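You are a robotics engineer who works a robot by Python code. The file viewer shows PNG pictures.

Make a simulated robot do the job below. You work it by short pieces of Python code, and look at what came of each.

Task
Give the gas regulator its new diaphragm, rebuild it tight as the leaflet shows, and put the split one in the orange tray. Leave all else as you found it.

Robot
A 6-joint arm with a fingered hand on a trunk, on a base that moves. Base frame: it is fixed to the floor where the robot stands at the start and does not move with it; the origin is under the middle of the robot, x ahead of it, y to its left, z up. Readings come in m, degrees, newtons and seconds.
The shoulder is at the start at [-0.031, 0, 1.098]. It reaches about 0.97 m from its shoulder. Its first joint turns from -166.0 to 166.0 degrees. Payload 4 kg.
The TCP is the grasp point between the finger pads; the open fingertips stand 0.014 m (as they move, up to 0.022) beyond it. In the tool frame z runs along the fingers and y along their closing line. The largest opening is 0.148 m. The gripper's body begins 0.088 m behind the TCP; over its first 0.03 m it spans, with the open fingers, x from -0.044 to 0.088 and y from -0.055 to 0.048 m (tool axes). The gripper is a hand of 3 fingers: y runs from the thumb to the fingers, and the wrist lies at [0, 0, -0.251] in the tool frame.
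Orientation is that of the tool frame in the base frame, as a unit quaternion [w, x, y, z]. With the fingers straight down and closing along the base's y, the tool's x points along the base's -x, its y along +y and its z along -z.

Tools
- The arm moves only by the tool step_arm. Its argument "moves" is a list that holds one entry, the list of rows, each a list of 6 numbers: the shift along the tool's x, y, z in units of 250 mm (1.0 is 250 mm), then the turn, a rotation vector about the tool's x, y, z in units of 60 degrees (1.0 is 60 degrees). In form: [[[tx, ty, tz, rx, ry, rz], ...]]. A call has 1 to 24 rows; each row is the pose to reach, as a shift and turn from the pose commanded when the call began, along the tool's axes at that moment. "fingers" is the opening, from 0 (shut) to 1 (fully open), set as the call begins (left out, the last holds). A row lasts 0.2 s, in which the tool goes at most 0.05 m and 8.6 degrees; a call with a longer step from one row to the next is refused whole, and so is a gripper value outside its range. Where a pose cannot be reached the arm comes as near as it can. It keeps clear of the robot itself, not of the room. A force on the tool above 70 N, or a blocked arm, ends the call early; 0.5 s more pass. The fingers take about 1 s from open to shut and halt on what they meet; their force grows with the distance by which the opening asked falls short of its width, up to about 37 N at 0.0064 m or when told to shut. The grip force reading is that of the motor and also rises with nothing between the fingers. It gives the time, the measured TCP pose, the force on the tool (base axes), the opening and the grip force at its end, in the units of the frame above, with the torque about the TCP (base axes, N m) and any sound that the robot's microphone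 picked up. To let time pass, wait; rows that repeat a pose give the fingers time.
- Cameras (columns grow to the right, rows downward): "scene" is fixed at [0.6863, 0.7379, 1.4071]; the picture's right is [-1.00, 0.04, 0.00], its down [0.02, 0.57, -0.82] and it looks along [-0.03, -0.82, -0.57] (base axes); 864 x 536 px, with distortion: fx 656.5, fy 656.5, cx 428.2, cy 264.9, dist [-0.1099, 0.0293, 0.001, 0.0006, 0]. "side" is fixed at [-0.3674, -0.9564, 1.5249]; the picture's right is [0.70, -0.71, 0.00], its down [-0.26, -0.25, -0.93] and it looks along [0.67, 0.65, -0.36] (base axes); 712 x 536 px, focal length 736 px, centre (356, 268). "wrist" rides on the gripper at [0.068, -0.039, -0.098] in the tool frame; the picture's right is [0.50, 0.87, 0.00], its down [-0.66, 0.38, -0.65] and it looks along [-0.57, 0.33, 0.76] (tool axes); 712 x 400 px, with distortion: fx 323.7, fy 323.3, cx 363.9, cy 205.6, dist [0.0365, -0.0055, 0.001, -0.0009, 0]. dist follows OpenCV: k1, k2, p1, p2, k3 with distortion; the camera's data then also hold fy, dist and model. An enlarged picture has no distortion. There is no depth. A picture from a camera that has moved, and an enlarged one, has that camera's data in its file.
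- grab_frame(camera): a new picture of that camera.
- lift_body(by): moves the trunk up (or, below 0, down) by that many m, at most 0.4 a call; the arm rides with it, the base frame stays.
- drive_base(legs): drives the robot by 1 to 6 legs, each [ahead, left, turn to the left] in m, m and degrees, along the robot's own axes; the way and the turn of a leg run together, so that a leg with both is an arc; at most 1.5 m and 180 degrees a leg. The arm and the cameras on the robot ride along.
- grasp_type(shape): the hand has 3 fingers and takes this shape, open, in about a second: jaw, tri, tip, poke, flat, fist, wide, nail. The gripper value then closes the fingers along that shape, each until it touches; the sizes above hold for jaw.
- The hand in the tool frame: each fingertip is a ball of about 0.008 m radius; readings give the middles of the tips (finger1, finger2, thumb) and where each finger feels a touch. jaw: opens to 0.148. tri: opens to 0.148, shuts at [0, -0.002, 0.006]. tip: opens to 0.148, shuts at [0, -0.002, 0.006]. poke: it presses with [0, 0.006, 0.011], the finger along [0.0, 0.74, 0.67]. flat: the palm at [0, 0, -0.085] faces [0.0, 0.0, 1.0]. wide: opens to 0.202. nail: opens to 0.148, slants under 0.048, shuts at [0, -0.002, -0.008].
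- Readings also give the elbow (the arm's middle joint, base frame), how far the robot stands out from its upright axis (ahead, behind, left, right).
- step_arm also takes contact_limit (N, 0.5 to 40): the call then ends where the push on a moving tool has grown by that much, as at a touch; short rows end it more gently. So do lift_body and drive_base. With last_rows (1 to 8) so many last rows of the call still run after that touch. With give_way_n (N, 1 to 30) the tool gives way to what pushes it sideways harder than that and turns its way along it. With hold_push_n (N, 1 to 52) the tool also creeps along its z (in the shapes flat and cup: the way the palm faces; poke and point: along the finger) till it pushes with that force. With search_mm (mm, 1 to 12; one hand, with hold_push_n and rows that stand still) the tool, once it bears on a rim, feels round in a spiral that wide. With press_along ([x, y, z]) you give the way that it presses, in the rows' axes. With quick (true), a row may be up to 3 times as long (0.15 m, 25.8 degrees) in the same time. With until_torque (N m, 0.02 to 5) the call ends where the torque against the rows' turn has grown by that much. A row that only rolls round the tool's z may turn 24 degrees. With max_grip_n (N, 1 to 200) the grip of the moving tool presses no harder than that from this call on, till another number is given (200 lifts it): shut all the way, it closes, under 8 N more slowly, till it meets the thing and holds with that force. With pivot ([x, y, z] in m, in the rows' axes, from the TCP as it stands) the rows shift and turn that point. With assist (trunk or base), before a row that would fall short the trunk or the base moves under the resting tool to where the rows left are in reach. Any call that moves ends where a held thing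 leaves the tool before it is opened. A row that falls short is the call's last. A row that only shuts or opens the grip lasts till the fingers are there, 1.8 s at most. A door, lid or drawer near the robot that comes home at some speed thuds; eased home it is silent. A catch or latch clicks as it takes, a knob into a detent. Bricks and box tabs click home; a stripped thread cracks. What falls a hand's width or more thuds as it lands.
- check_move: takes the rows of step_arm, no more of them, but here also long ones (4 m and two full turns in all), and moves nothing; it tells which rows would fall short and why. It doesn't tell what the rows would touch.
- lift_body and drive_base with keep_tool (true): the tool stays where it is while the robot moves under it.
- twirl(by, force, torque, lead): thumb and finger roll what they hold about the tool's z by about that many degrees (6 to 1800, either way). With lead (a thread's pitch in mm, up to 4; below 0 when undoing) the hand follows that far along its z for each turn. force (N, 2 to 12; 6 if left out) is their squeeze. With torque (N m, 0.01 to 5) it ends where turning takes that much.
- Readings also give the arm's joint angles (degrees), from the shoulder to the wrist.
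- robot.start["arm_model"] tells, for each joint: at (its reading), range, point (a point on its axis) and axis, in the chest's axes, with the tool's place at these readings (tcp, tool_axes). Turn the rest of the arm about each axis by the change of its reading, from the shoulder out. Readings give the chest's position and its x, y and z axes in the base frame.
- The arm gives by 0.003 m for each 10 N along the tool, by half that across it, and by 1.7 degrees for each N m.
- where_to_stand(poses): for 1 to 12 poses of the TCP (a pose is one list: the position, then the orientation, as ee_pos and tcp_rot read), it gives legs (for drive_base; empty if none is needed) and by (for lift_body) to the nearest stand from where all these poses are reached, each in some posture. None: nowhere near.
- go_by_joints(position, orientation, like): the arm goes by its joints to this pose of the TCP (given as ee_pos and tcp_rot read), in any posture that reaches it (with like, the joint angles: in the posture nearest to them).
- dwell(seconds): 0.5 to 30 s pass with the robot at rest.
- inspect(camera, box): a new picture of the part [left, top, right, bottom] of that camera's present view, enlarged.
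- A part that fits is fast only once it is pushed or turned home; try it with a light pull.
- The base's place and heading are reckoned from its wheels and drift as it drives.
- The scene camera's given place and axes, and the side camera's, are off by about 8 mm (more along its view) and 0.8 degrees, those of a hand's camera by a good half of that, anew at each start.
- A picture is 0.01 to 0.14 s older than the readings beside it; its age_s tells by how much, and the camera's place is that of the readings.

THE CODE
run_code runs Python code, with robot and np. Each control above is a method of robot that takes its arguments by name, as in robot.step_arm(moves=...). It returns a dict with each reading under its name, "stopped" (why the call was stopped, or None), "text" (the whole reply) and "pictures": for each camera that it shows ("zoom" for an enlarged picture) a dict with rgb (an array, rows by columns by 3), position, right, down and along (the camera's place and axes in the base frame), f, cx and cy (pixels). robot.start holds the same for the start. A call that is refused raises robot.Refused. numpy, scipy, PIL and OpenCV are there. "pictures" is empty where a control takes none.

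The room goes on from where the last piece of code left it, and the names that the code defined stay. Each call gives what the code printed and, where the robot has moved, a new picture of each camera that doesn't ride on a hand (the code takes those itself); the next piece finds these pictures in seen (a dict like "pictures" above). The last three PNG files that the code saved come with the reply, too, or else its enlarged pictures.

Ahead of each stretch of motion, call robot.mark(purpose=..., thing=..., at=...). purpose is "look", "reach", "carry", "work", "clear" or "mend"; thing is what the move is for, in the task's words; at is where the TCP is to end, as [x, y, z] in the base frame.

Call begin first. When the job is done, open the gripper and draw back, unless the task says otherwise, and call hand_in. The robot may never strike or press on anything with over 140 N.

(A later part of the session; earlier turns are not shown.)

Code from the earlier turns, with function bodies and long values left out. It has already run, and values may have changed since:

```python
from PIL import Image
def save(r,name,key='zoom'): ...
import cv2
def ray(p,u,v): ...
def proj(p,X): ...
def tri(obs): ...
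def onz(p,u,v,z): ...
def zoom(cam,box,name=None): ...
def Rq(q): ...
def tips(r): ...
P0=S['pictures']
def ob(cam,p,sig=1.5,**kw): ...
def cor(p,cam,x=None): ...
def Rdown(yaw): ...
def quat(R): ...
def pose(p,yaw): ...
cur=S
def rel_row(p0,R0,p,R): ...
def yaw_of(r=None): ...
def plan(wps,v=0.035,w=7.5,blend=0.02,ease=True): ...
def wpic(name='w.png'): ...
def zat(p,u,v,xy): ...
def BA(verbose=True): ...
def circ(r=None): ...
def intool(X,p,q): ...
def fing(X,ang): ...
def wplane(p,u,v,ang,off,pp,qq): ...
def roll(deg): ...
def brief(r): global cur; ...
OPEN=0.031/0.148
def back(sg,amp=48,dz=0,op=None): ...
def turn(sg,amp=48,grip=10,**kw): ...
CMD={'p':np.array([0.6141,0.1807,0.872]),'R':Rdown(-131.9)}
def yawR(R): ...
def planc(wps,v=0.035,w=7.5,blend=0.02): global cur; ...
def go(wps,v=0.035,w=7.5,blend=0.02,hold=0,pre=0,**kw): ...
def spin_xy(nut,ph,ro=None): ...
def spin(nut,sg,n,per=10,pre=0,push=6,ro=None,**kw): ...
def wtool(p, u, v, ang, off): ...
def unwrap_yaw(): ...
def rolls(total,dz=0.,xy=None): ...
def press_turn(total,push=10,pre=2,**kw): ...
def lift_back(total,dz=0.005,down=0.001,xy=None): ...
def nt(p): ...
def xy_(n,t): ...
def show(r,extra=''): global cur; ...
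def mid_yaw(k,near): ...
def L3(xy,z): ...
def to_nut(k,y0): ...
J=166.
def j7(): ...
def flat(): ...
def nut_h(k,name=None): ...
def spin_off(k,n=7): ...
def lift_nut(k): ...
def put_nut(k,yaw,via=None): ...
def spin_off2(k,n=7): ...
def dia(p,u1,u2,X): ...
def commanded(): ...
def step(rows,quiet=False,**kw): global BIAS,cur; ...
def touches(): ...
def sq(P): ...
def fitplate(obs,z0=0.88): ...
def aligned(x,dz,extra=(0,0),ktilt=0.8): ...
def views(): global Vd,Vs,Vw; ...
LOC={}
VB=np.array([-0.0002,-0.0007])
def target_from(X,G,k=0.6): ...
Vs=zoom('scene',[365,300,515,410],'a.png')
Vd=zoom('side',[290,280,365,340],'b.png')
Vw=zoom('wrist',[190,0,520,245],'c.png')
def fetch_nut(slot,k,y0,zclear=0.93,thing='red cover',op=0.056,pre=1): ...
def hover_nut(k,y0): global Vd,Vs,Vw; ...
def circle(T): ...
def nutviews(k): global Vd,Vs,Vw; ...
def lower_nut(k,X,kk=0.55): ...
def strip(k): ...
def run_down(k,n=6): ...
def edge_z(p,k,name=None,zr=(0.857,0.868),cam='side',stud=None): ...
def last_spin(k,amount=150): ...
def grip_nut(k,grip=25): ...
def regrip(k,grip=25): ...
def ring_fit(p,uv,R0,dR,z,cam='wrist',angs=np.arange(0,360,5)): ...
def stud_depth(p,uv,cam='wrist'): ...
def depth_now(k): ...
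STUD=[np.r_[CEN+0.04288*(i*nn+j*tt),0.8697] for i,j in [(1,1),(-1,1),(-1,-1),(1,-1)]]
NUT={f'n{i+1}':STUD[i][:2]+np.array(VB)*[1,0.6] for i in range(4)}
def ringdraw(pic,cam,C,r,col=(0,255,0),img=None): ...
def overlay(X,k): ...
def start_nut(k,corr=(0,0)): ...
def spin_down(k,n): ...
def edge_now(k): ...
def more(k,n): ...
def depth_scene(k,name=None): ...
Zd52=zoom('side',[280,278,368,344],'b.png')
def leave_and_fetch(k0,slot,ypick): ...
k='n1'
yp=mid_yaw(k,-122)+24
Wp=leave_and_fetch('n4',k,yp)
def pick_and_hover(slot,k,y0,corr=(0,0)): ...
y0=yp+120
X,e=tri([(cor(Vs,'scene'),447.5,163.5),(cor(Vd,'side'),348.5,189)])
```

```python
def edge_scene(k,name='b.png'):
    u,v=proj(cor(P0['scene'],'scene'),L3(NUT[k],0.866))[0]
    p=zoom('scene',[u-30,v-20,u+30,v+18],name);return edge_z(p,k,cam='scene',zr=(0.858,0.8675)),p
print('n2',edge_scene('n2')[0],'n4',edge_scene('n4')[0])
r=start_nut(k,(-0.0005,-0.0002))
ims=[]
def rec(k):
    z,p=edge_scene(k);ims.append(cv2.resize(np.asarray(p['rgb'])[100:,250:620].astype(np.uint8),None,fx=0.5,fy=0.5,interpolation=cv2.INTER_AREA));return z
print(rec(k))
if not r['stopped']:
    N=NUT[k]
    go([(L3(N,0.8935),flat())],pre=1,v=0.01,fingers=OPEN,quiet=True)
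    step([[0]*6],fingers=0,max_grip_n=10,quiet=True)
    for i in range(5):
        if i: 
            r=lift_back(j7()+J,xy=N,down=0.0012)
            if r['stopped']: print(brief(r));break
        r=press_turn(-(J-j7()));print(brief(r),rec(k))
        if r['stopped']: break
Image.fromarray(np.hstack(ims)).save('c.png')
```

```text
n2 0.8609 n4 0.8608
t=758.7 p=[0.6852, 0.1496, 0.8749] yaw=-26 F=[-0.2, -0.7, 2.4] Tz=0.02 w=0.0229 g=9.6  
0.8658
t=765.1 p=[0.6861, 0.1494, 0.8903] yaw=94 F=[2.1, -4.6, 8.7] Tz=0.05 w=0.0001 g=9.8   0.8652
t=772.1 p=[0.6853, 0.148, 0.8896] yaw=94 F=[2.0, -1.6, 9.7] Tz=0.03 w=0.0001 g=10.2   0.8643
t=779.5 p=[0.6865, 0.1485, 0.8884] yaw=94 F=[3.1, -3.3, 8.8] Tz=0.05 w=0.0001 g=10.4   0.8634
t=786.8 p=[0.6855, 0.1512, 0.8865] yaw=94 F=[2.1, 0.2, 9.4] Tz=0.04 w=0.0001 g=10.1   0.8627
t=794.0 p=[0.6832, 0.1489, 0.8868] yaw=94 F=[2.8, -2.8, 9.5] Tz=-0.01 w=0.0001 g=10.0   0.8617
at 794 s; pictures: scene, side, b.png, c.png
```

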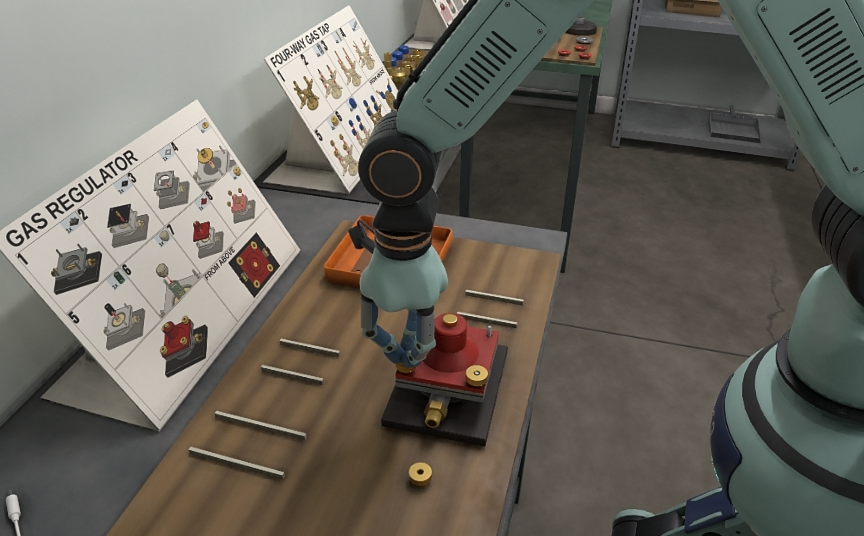

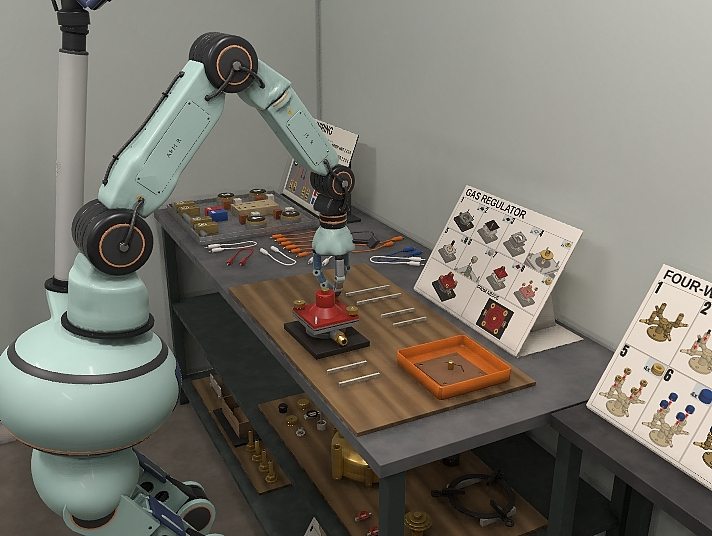

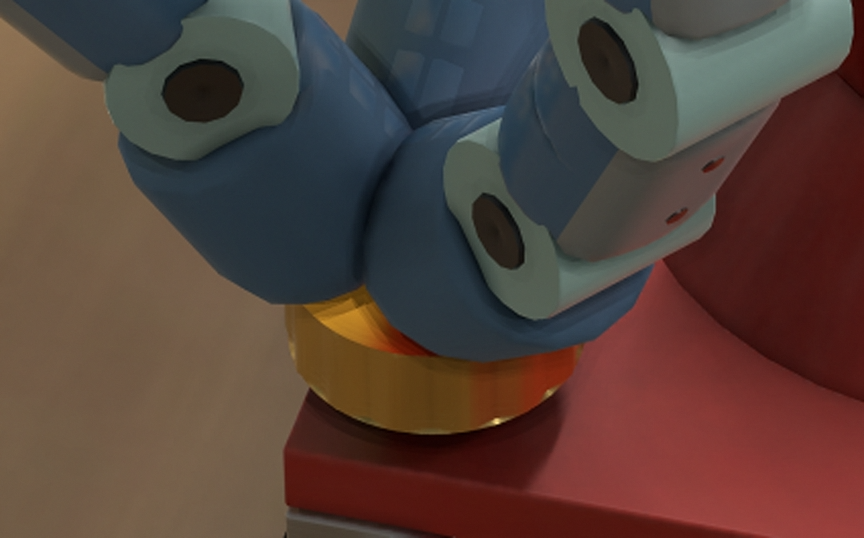

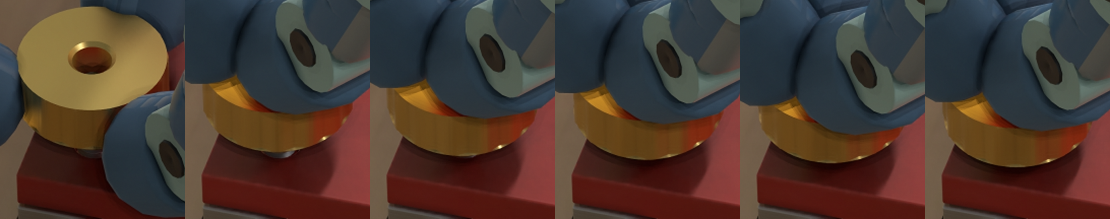

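```python
def final_spin(k,amount):
    y=yawR(CMD['R']);yu=y+360*np.round(((-100-j7())-y)/360)
    ye=mid_yaw(k,yu+60)+24
    while ye<yu+44: ye+=120
    while ye>yu+164: ye-=120
    back=min(ye+amount-yu,j7()+J)
    lift_back(back,xy=NUT[k],down=0.0012);r=press_turn(ye-(yu+back));print(brief(r),'turned',round(yu+back-ye))
def open_round(k):
    N=NUT[k]
    robot.mark(purpose='work',thing='nut',at=L3(N,0.872))
    go([(L3(N,CMD['p'][2]+0.006),flat())],fingers=0.034/0.148,hold=2,quiet=True)
    go([(L3(N,0.8724),None)],v=0.008,hold=1,contact_limit=4);circ()
final_spin(k,284);print(edge_scene(k)[0])
open_round(k);depth_now(k);depth_scene(k,'a.png')
```

```text
t=800.9 p=[0.6847, 0.1484, 0.8868] yaw=142 F=[1.8, -1.3, 10.4] Tz=0.06 w=0.0001 g=10.3   turned 284
0.8609
t=803.6 p=[0.6848, 0.1504, 0.8709] yaw=141.8 tilt=0.2 F=[0.1, 0.0, 2.9] T=[-0.01, 0.07, -0.01] w=0.0336 g=0.0 j7=118.4  err=[ 0.8  0.8 -2.4]
circle tool [0.3723 0.184 ] r 24.7 base [0.685  0.15   0.8648]
n1 stud above nut top -0.204 mm (r 4.09 2.03, res 0.01 0.01, across -0.00)
n1 scene stud above nut top -0.225 mm (r 4.08 2.00, res 0.02 0.02, across 0.01)
at 805 s; pictures: scene, side, b.png, c.png, a.png
```

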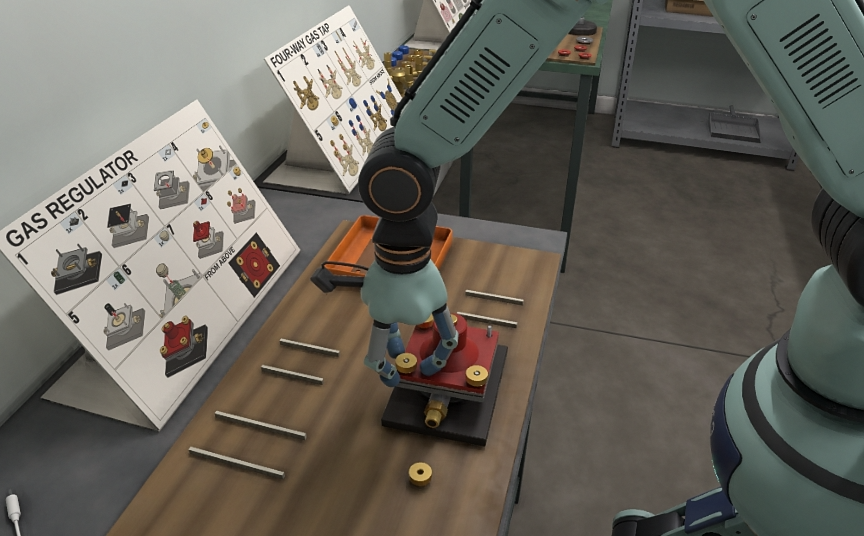

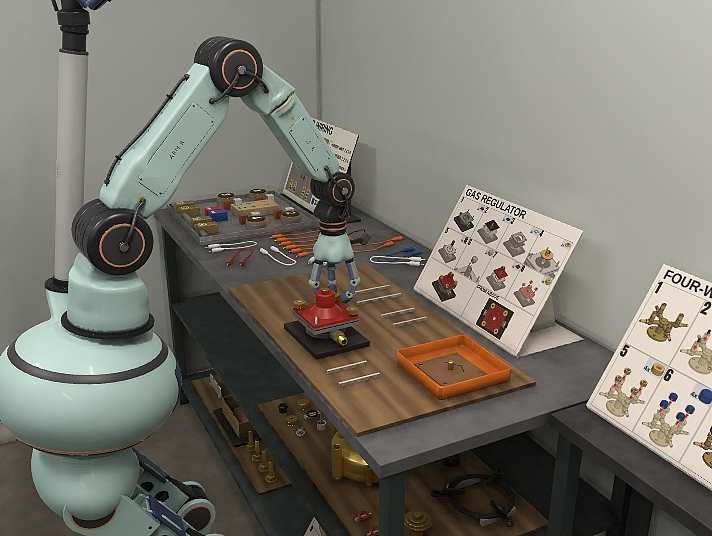

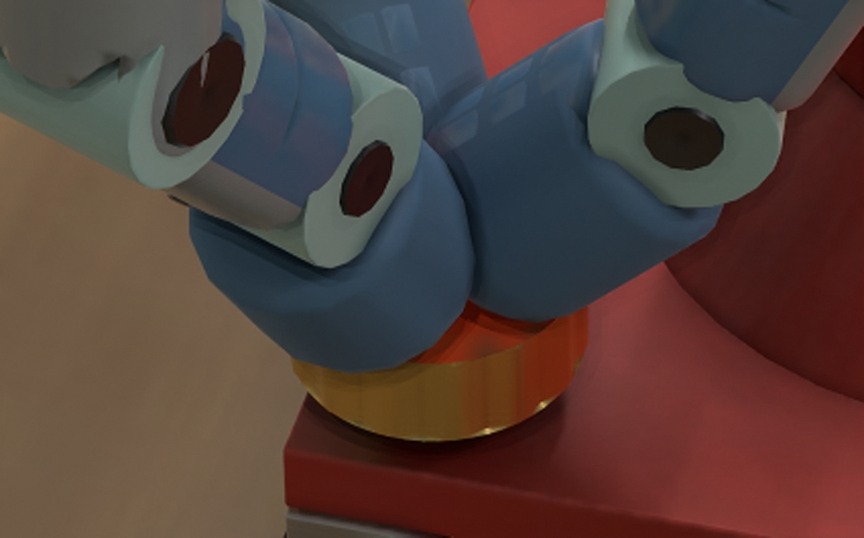

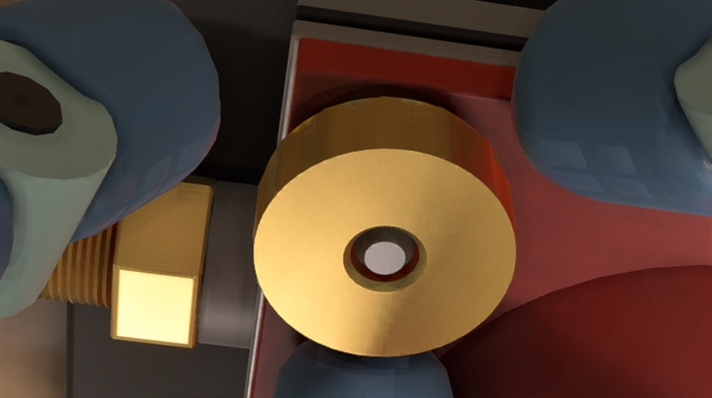

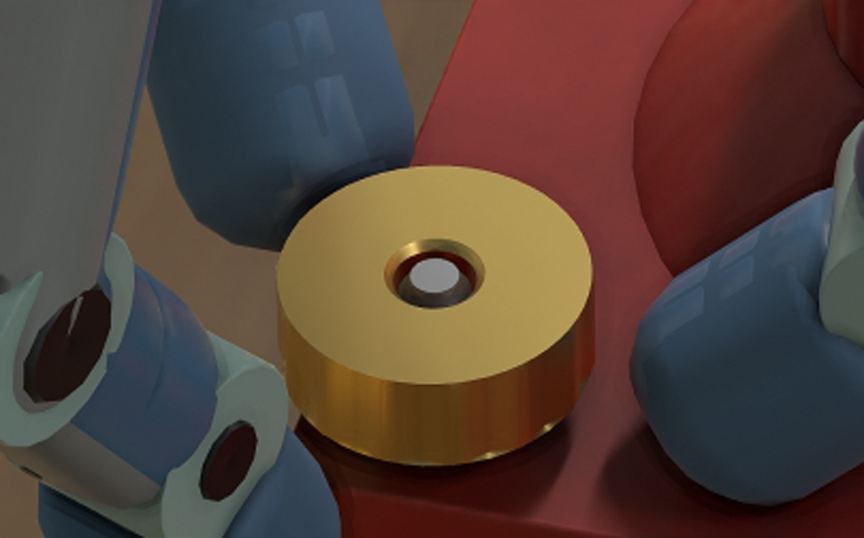

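```python
t=CMD['R'].T@np.array([-0.0006,-0.0004,0.0012])/0.25
r=step([list(t)+[0,0,0]]*2,fingers=0,max_grip_n=25);circ();print(r.get('touch'))
if not r['stopped'] and np.linalg.norm(r.get('mean force',r['wrist_force']))<5:
    r=step([roll(-2*i) for i in range(1,24)],until_torque=0.23);circ();print(r['fingertips']);depth_now(k);depth_scene(k,'a.png')
```

```text
t=808.7 p=[0.683, 0.1507, 0.87] yaw=141.8 tilt=0.2 F=[-0.1, 0.4, -0.3] T=[0.0, 0.01, -0.01] w=0.0189 g=13.3 j7=118.3  err=[-0.5  1.3 -3.1]
circle tool [1.6177 2.0884] r 18.4 base [0.683  0.1481 0.8637]
[[0.0113, 0.0088, 0.0059], [-0.0098, 0.0068, 0.0057], [0.0011, -0.0113, 0.0066]]
t=813.9 p=[0.6843, 0.1506, 0.8718] yaw=95.6 tilt=0.1 F=[5.8, 3.3, -2.1] T=[0.0, -0.03, 0.06] w=0.0186 g=25.0 j7=164.1  err=[ 0.   0.5 -0.1]
circle tool [1.9252 0.3429] r 16.3 base [0.6842 0.1487 0.8664]
[[0.0163, 0.0081, 0.006], [-0.0129, 0.0072, 0.0052], [0.0002, -0.0159, 0.0051]]
n1 stud above nut top -0.065 mm (r 4.10 2.03, res 0.02 0.01, across -0.00)
n1 scene stud above nut top -0.082 mm (r 4.08 2.01, res 0.02 0.02, across 0.00)
at 814 s; pictures: scene, side, c.png, a.png
```

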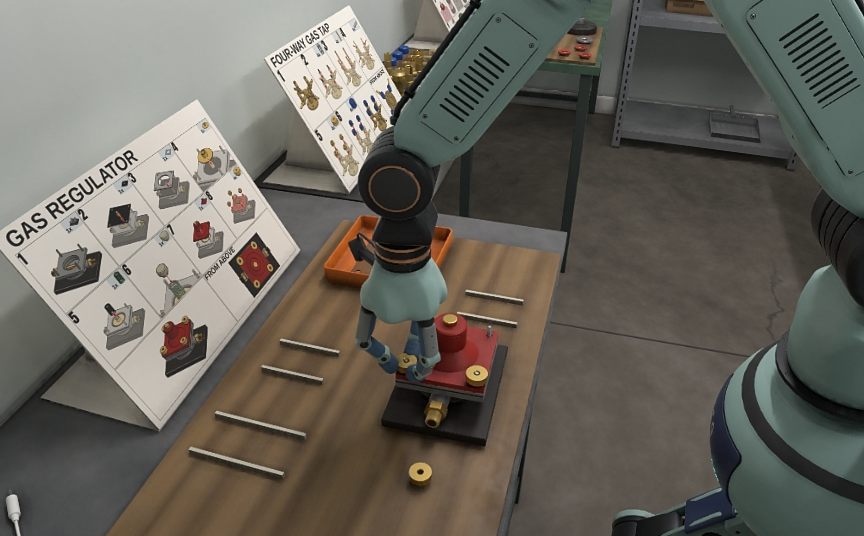

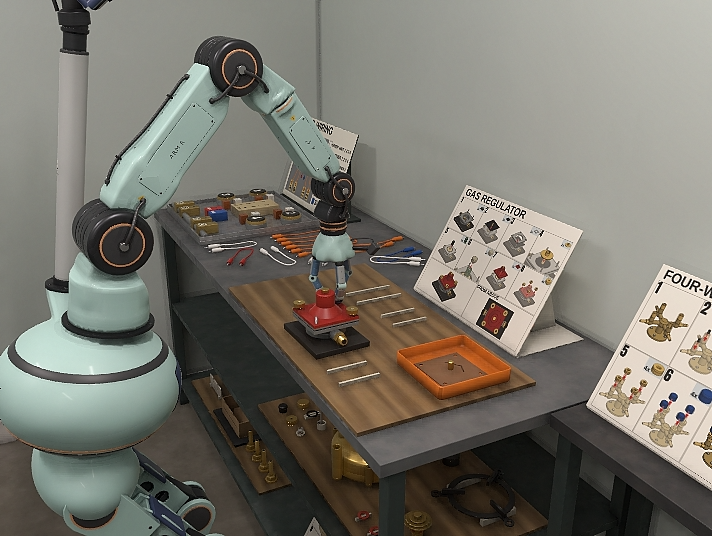

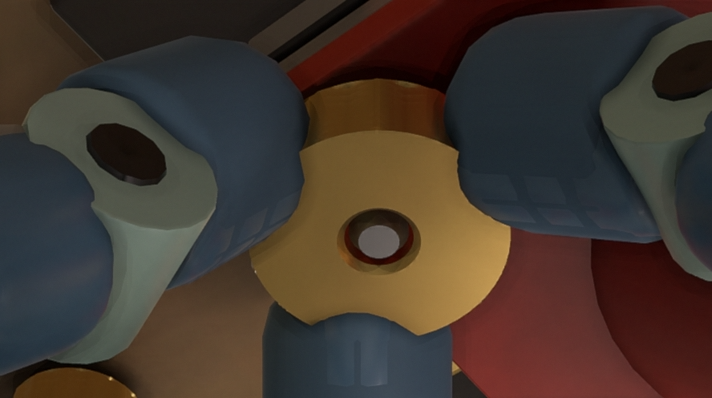

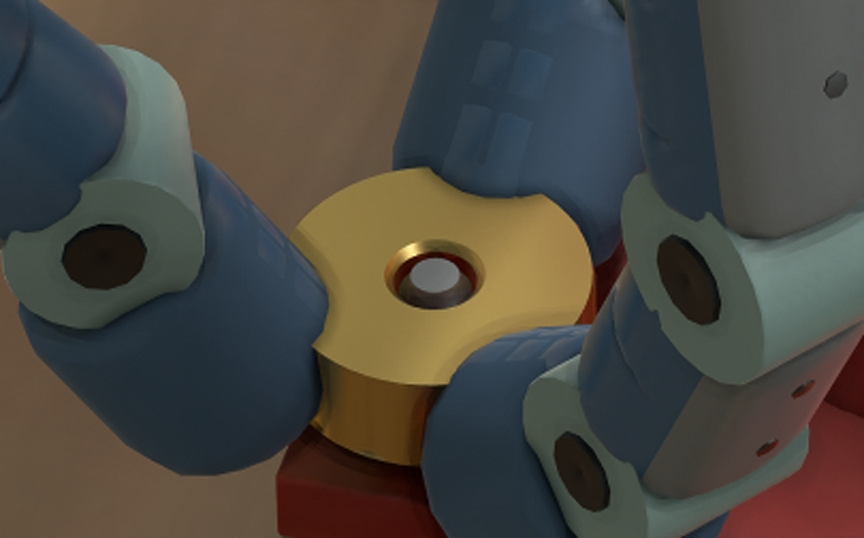

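```python
def regrip2(k,ahead=18,grip=18,z=0.8725):
    y=yawR(CMD['R']);b=mid_yaw(k,y+24)+ahead-y
    t=CMD['R'].T@(L3(NUT[k],z)-np.array(cur['ee_pos']))*0.8/0.25
    rr=rolls(b)
    for a in rr: a[:3]=list(t)
    step([[0]*6]+rr,fingers=OPEN)
    r=step([[0]*6,[0]*6,[0]*6],fingers=0,max_grip_n=grip);circ();print(r['fingertips'],r.get('touch'));return r
r=regrip2(k);depth_now(k)
Zs53=zoom('scene',[365,300,515,410],'a.png')
```

```text
t=816.4 p=[0.6831, 0.1497, 0.8739] yaw=135.8 tilt=0.1 F=[-0.1, 0.3, -0.3] T=[-0.01, 0.04, -0.02] w=0.0313 g=0.0 j7=124.0  err=[-0.1  0.7  0.9]
t=817.5 p=[0.6823, 0.1502, 0.8733] yaw=135.6 tilt=0.1 F=[-0.15, -0.1, 0.1] T=[-0.02, 0.0, -0.02] w=0.0228 g=12.4 j7=124.2  err=[-0.8  1.1  0.1]
circle tool [ 0.966 -0.911] r 17.7 base [0.6836 0.1502 0.8679]
[[0.0157, 0.0089, 0.006], [-0.0145, 0.0077, 0.0056], [0.0003, -0.0186, 0.0046]] [[0.0109, 0.0055, 0.0063], [-0.0091, 0.0058, 0.0059], [0.0002, -0.0148, 0.0051]]
n1 stud above nut top -0.047 mm (r 4.05 2.00, res 0.01 0.01, across -0.01)
at 818 s; pictures: scene, side, c.png, a.png
```

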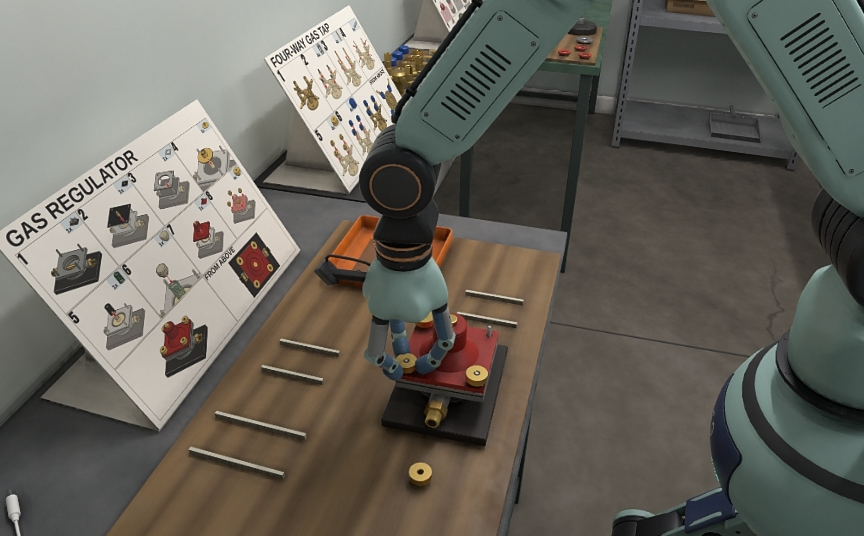

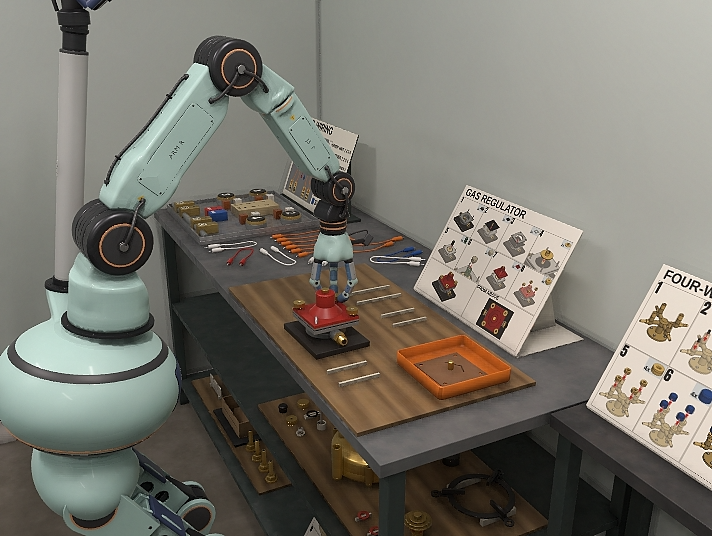

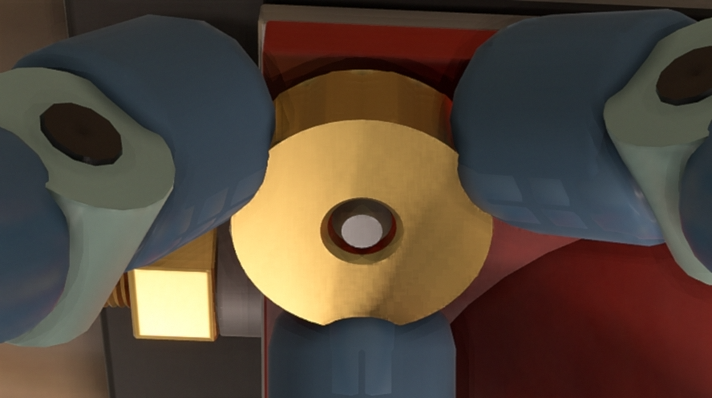

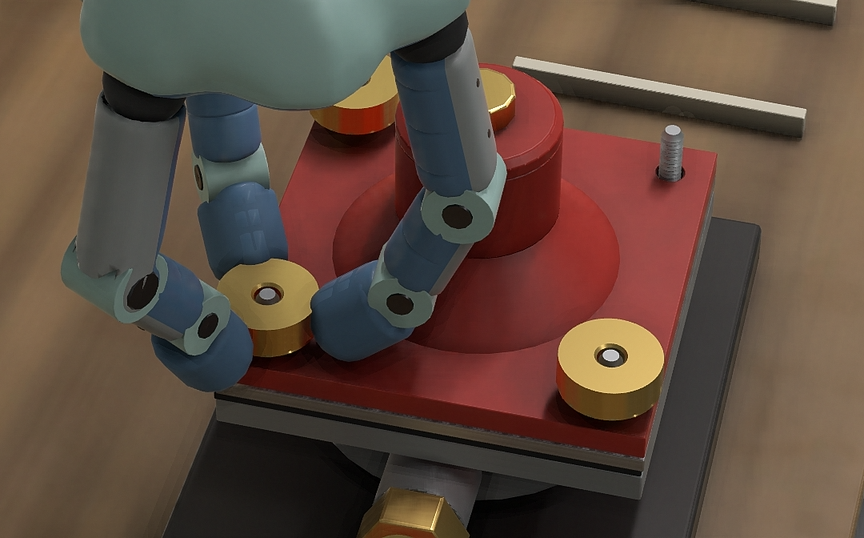

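```python
rows=[roll(-2*i) for i in range(1,17)]
for a in rows: a[2]=0.001/0.25
r=step(rows,until_torque=0.22);circ();print(r['fingertips']);depth_now(k);depth_scene(k,'a.png')
```

```text
t=822.9 p=[0.6826, 0.1491, 0.8721] yaw=104.1 tilt=0.2 F=[0.1, 0.5, -0.5] T=[-0.01, 0.02, 0.22] w=0.023 g=18.0 j7=155.6  err=[-0.5 -0.  -0.1]
circle tool [ 0.3566 -0.4439] r 18.2 base [0.6831 0.1489 0.8674]
[[0.0161, 0.0086, 0.0053], [-0.0155, 0.0084, 0.0042], [0.0003, -0.0186, 0.0046]]
n1 stud above nut top 0.004 mm (r 4.07 2.02, res 0.01 0.02, across -0.00)
n1 scene stud above nut top -0.002 mm (r 4.07 2.00, res 0.02 0.02, across 0.00)
at 823 s; pictures: scene, side, c.png, a.png
```

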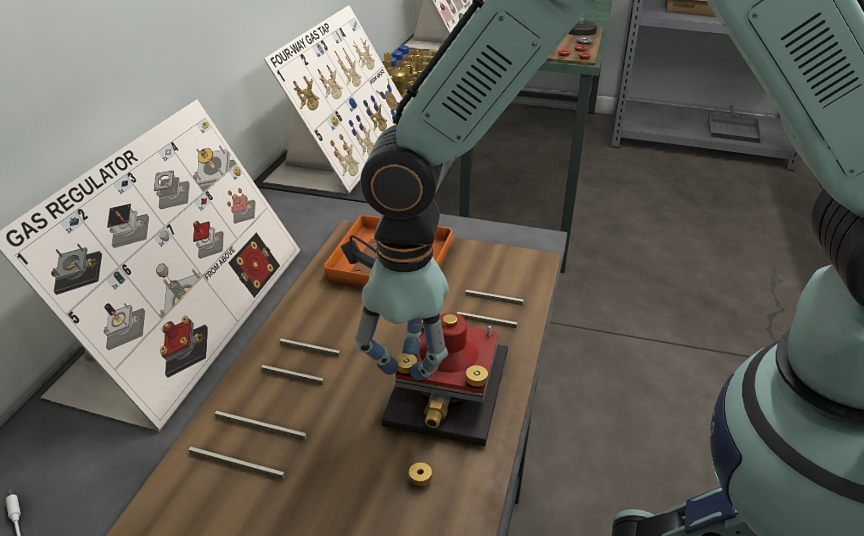

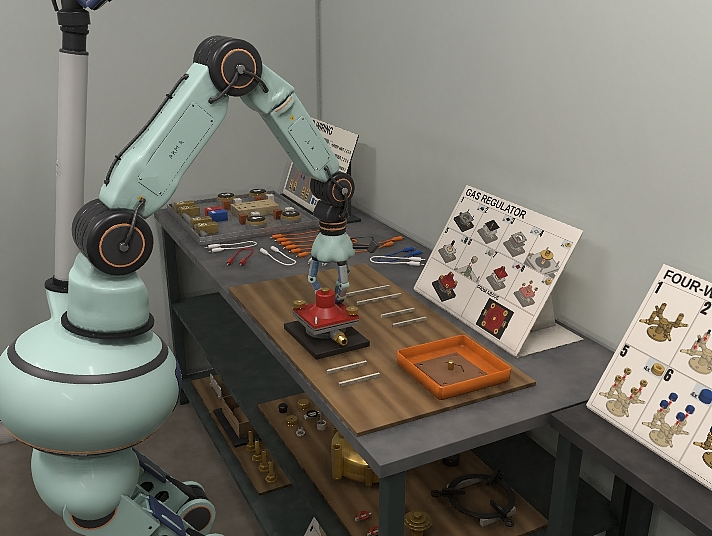

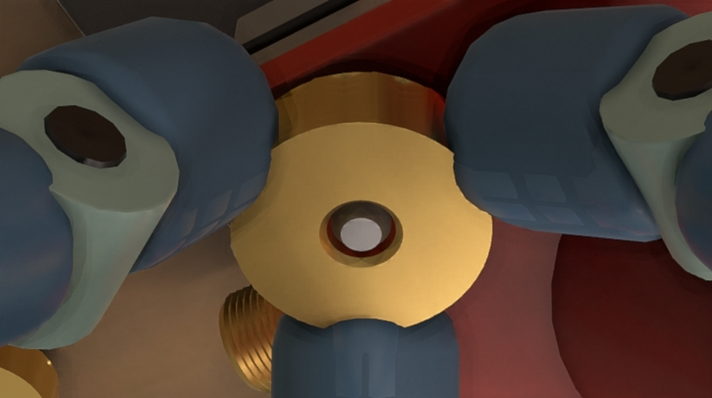

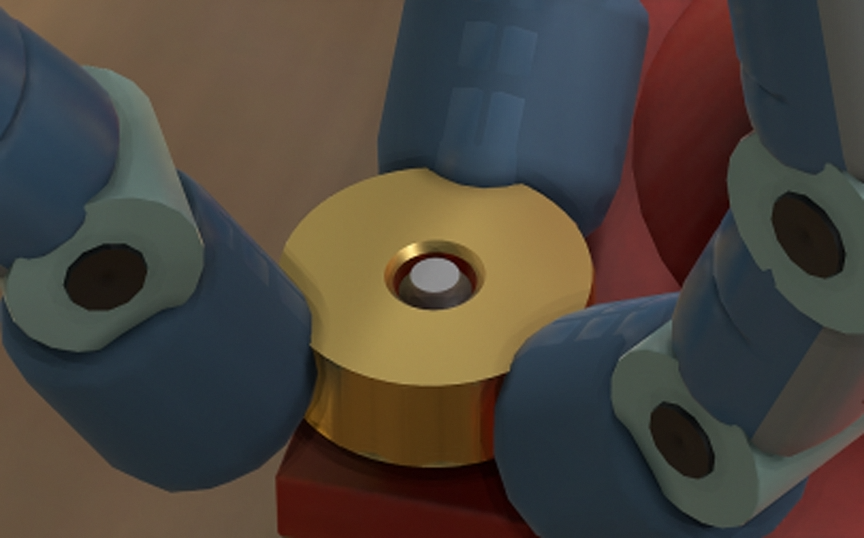

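```python
Wp=leave_and_fetch('n1','n3',-95);k='n3'
```

```text
t=825.1 p=[0.6841, 0.148, 0.9285] yaw=125.6 tilt=0.3 F=[0.0, -0.1, -0.7] T=[0.03, -0.01, 0.0] w=0.0311 g=0.1 j7=134.1  err=[ 0.1 -1.6  0.5]
t=829.3 p=[0.6733, 0.2609, 0.8304] yaw=-95.3 tilt=0.3 F=[-0.6, 0.9, -0.2] T=[0.02, 0.0, 0.01] w=0.0349 g=0.0 j7=14.0  err=[ 1.8 -1.5  2.4]
circle tool [-0.6675 -0.4516] r 25.3 base [0.6728 0.2602 0.8246]
at 829 s; pictures: scene, side, c.png
```

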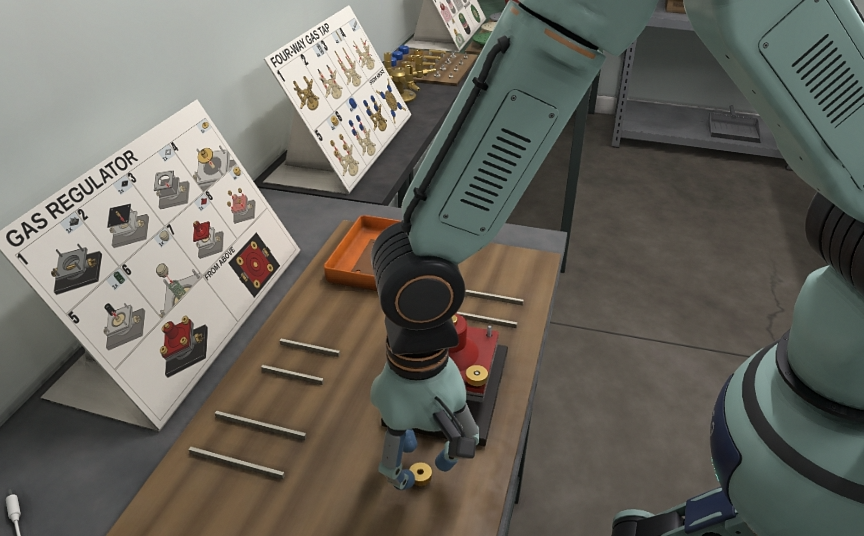

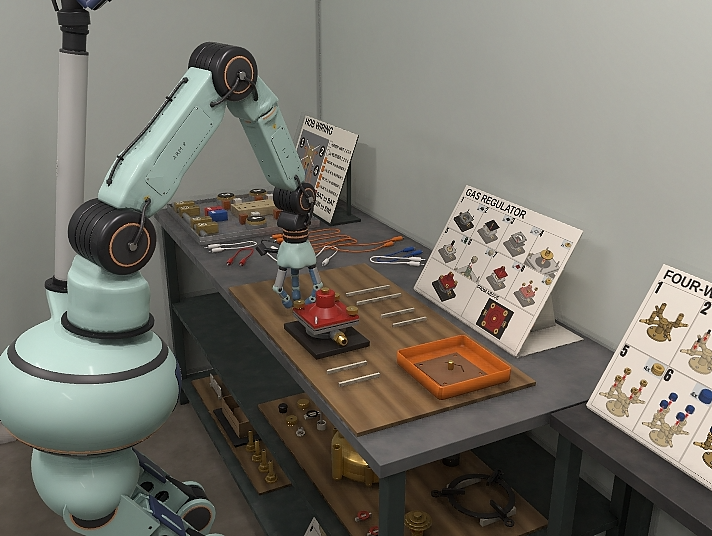

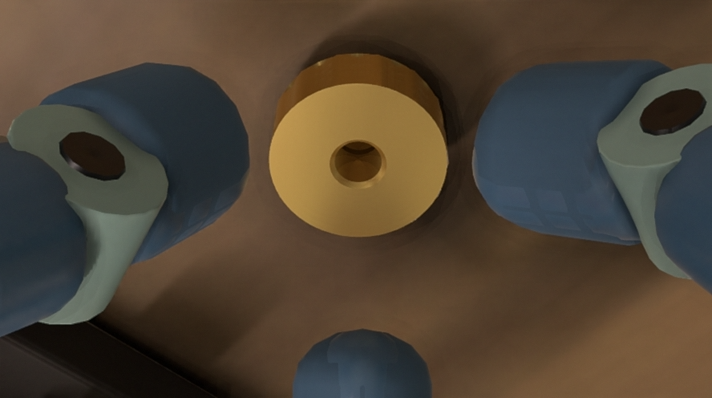

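```python
print(onz(cor(Wp,'wrist'),358,164,0.8054))
y0=mid_yaw(k,-60)+22
pick_and_hover('n3','n3',y0,(-0.0003,0.0005))
```

```text
[0.6732 0.2633 0.8054]
t=830.6 p=[0.6715, 0.2647, 0.8069] yaw=-94.9 tilt=0.4 F=[-0.9, 0.0, -0.2] T=[0.02, 0.02, -0.01] w=0.0349 g=0.0 j7=14.5  err=[0.3 1.8 0.1]
t=832.1 p=[0.6715, 0.2646, 0.807] yaw=-94.9 tilt=0.3 F=[0.12, 0.22, 0.12] T=[-0.02, -0.01, 0.02] w=0.0232 g=7.7 j7=14.5  err=[0.2 1.3 0.2]
circle tool [-1.8321 -1.1944] r 18.6 base [0.6702 0.2628 0.8013]
[[0.0093, 0.0064, 0.0067], [-0.0119, 0.0071, 0.0056], [-0.0009, -0.0141, 0.0048]]
t=835.3 p=[0.5741, 0.0945, 0.8873] yaw=-39.9 tilt=0.2 F=[-0.1, -1.0, -1.2] T=[0.03, 0.02, -0.03] w=0.0232 g=10.4 j7=-74.5  err=[-2.3  0.4 -4.2]
circle tool [-1.8227 -0.9048] r 18.5 base [0.5749 0.0927 0.8819]
at 835 s; pictures: scene, side, a.png, b.png, c.png
```

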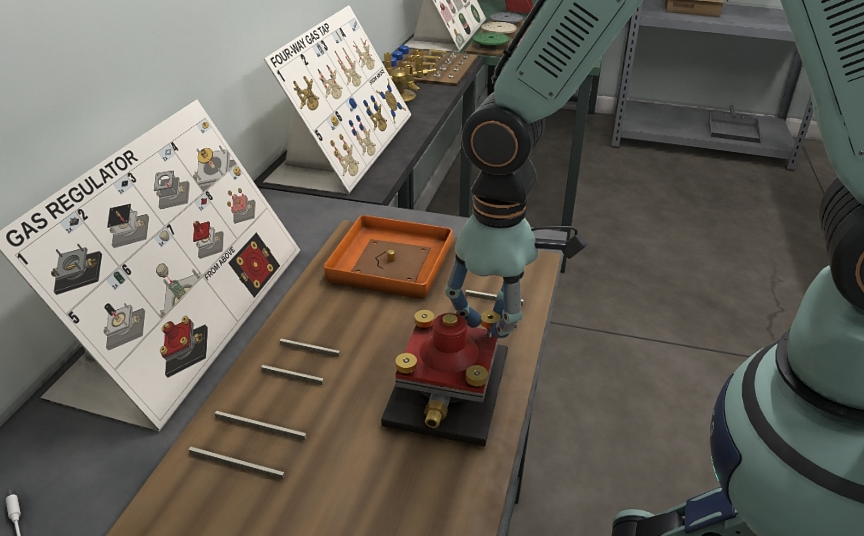

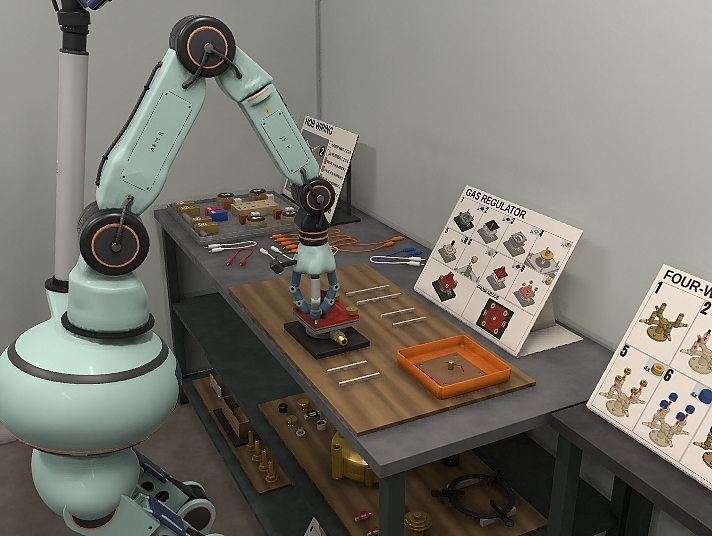

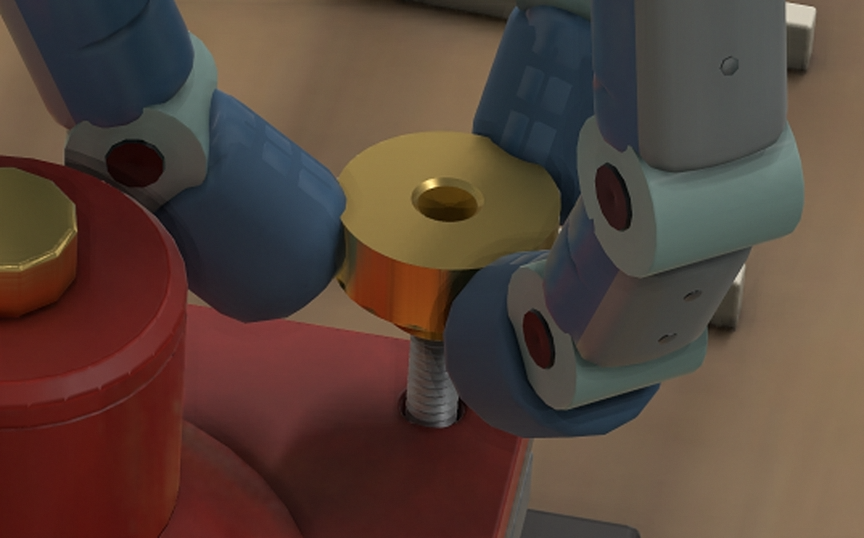

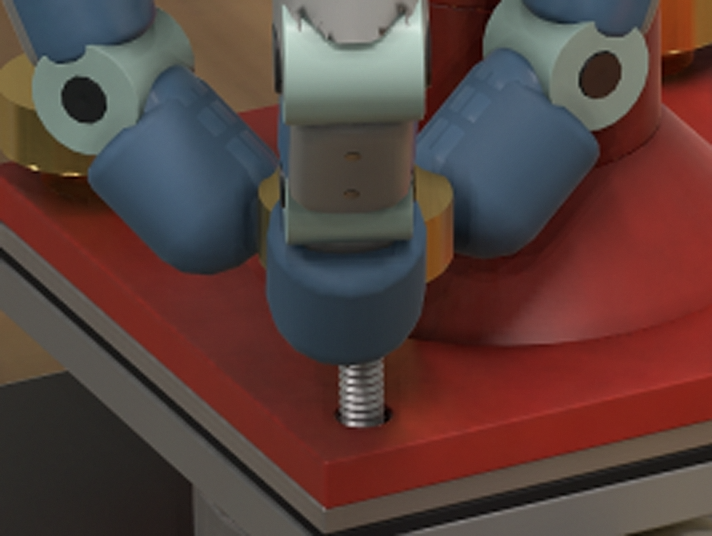

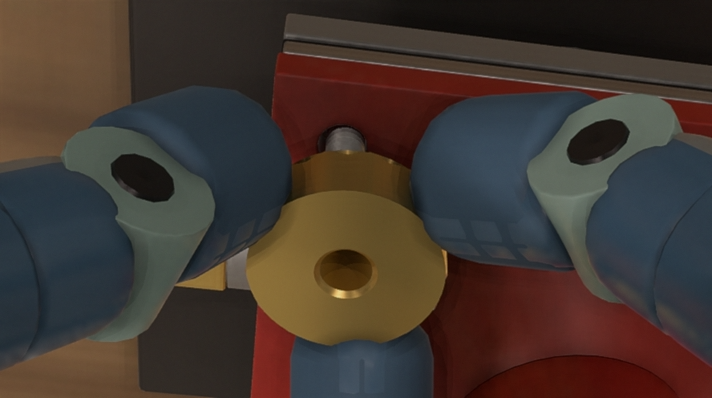

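```python
X,e=tri([(cor(Vs,'scene'),447.5,199.5),(cor(Vw,'wrist'),346,273.5)]);print(X,e,STUD[2])
X2,e=tri([(cor(Vs,'scene'),447.5,199.5),(cor(Vd,'side'),356.5,200)]);print(X2,e)
print('stud',tri([(cor(Zs53,'scene'),672.5,130.5),(cor(Zd52,'side'),294,316)]),onz(cor(Vs,'scene'),433,409,0.8545),onz(cor(Vd,'side'),362,416,0.8545))
overlay(X,k)
```

```text
[0.5767 0.0935 0.8863] [0.0002, 0.0002] [0.5771 0.0931 0.8697]
[0.5767 0.0929 0.886 ] [0.0001, 0.0001]
stud (array([0.5769, 0.0927, 0.8693]), [0.0, 0.0]) [0.5766 0.0926 0.8545] [0.577  0.0931 0.8545]
at 835 s; pictures: a.png, b.png, c.png
```

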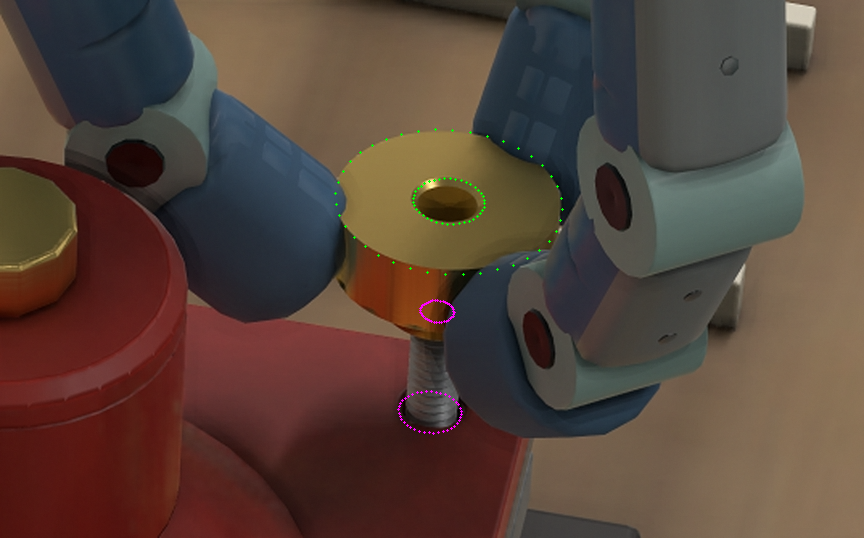

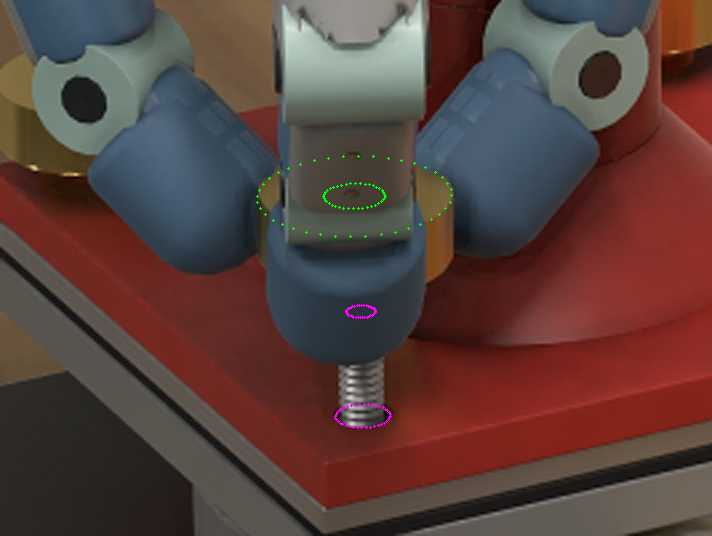

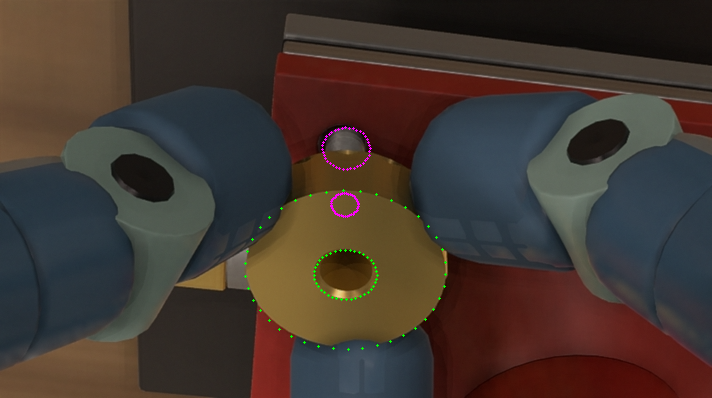

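```python
STUD[2]=np.array([0.5769,0.0928,0.8697]);NUT['n3']=STUD[2][:2]+np.array(VB)*[1,0.6]
r=lower_nut(k,np.array([0.5767,0.0931,0.886]),kk=0.6)
```

```text
offset [-0.2  0.3 16.3]
t=837.5 p=[0.5761, 0.0949, 0.8763] yaw=-39.9 tilt=0.0 F=[0.9, 1.1, -1.2] T=[0.0, -0.04, -0.03] w=0.0226 g=9.8 j7=-74.8 stopped in row 8: the force on the tool changed by as much as was asked; the commanded pose now lies on the ro err=[ 0.9  0.7 -0. ]
circle tool [-2.0415 -1.0312] r 18.4 base [0.577  0.0928 0.8705]
at 838 s; pictures: scene, side, a.png, b.png, c.png
```

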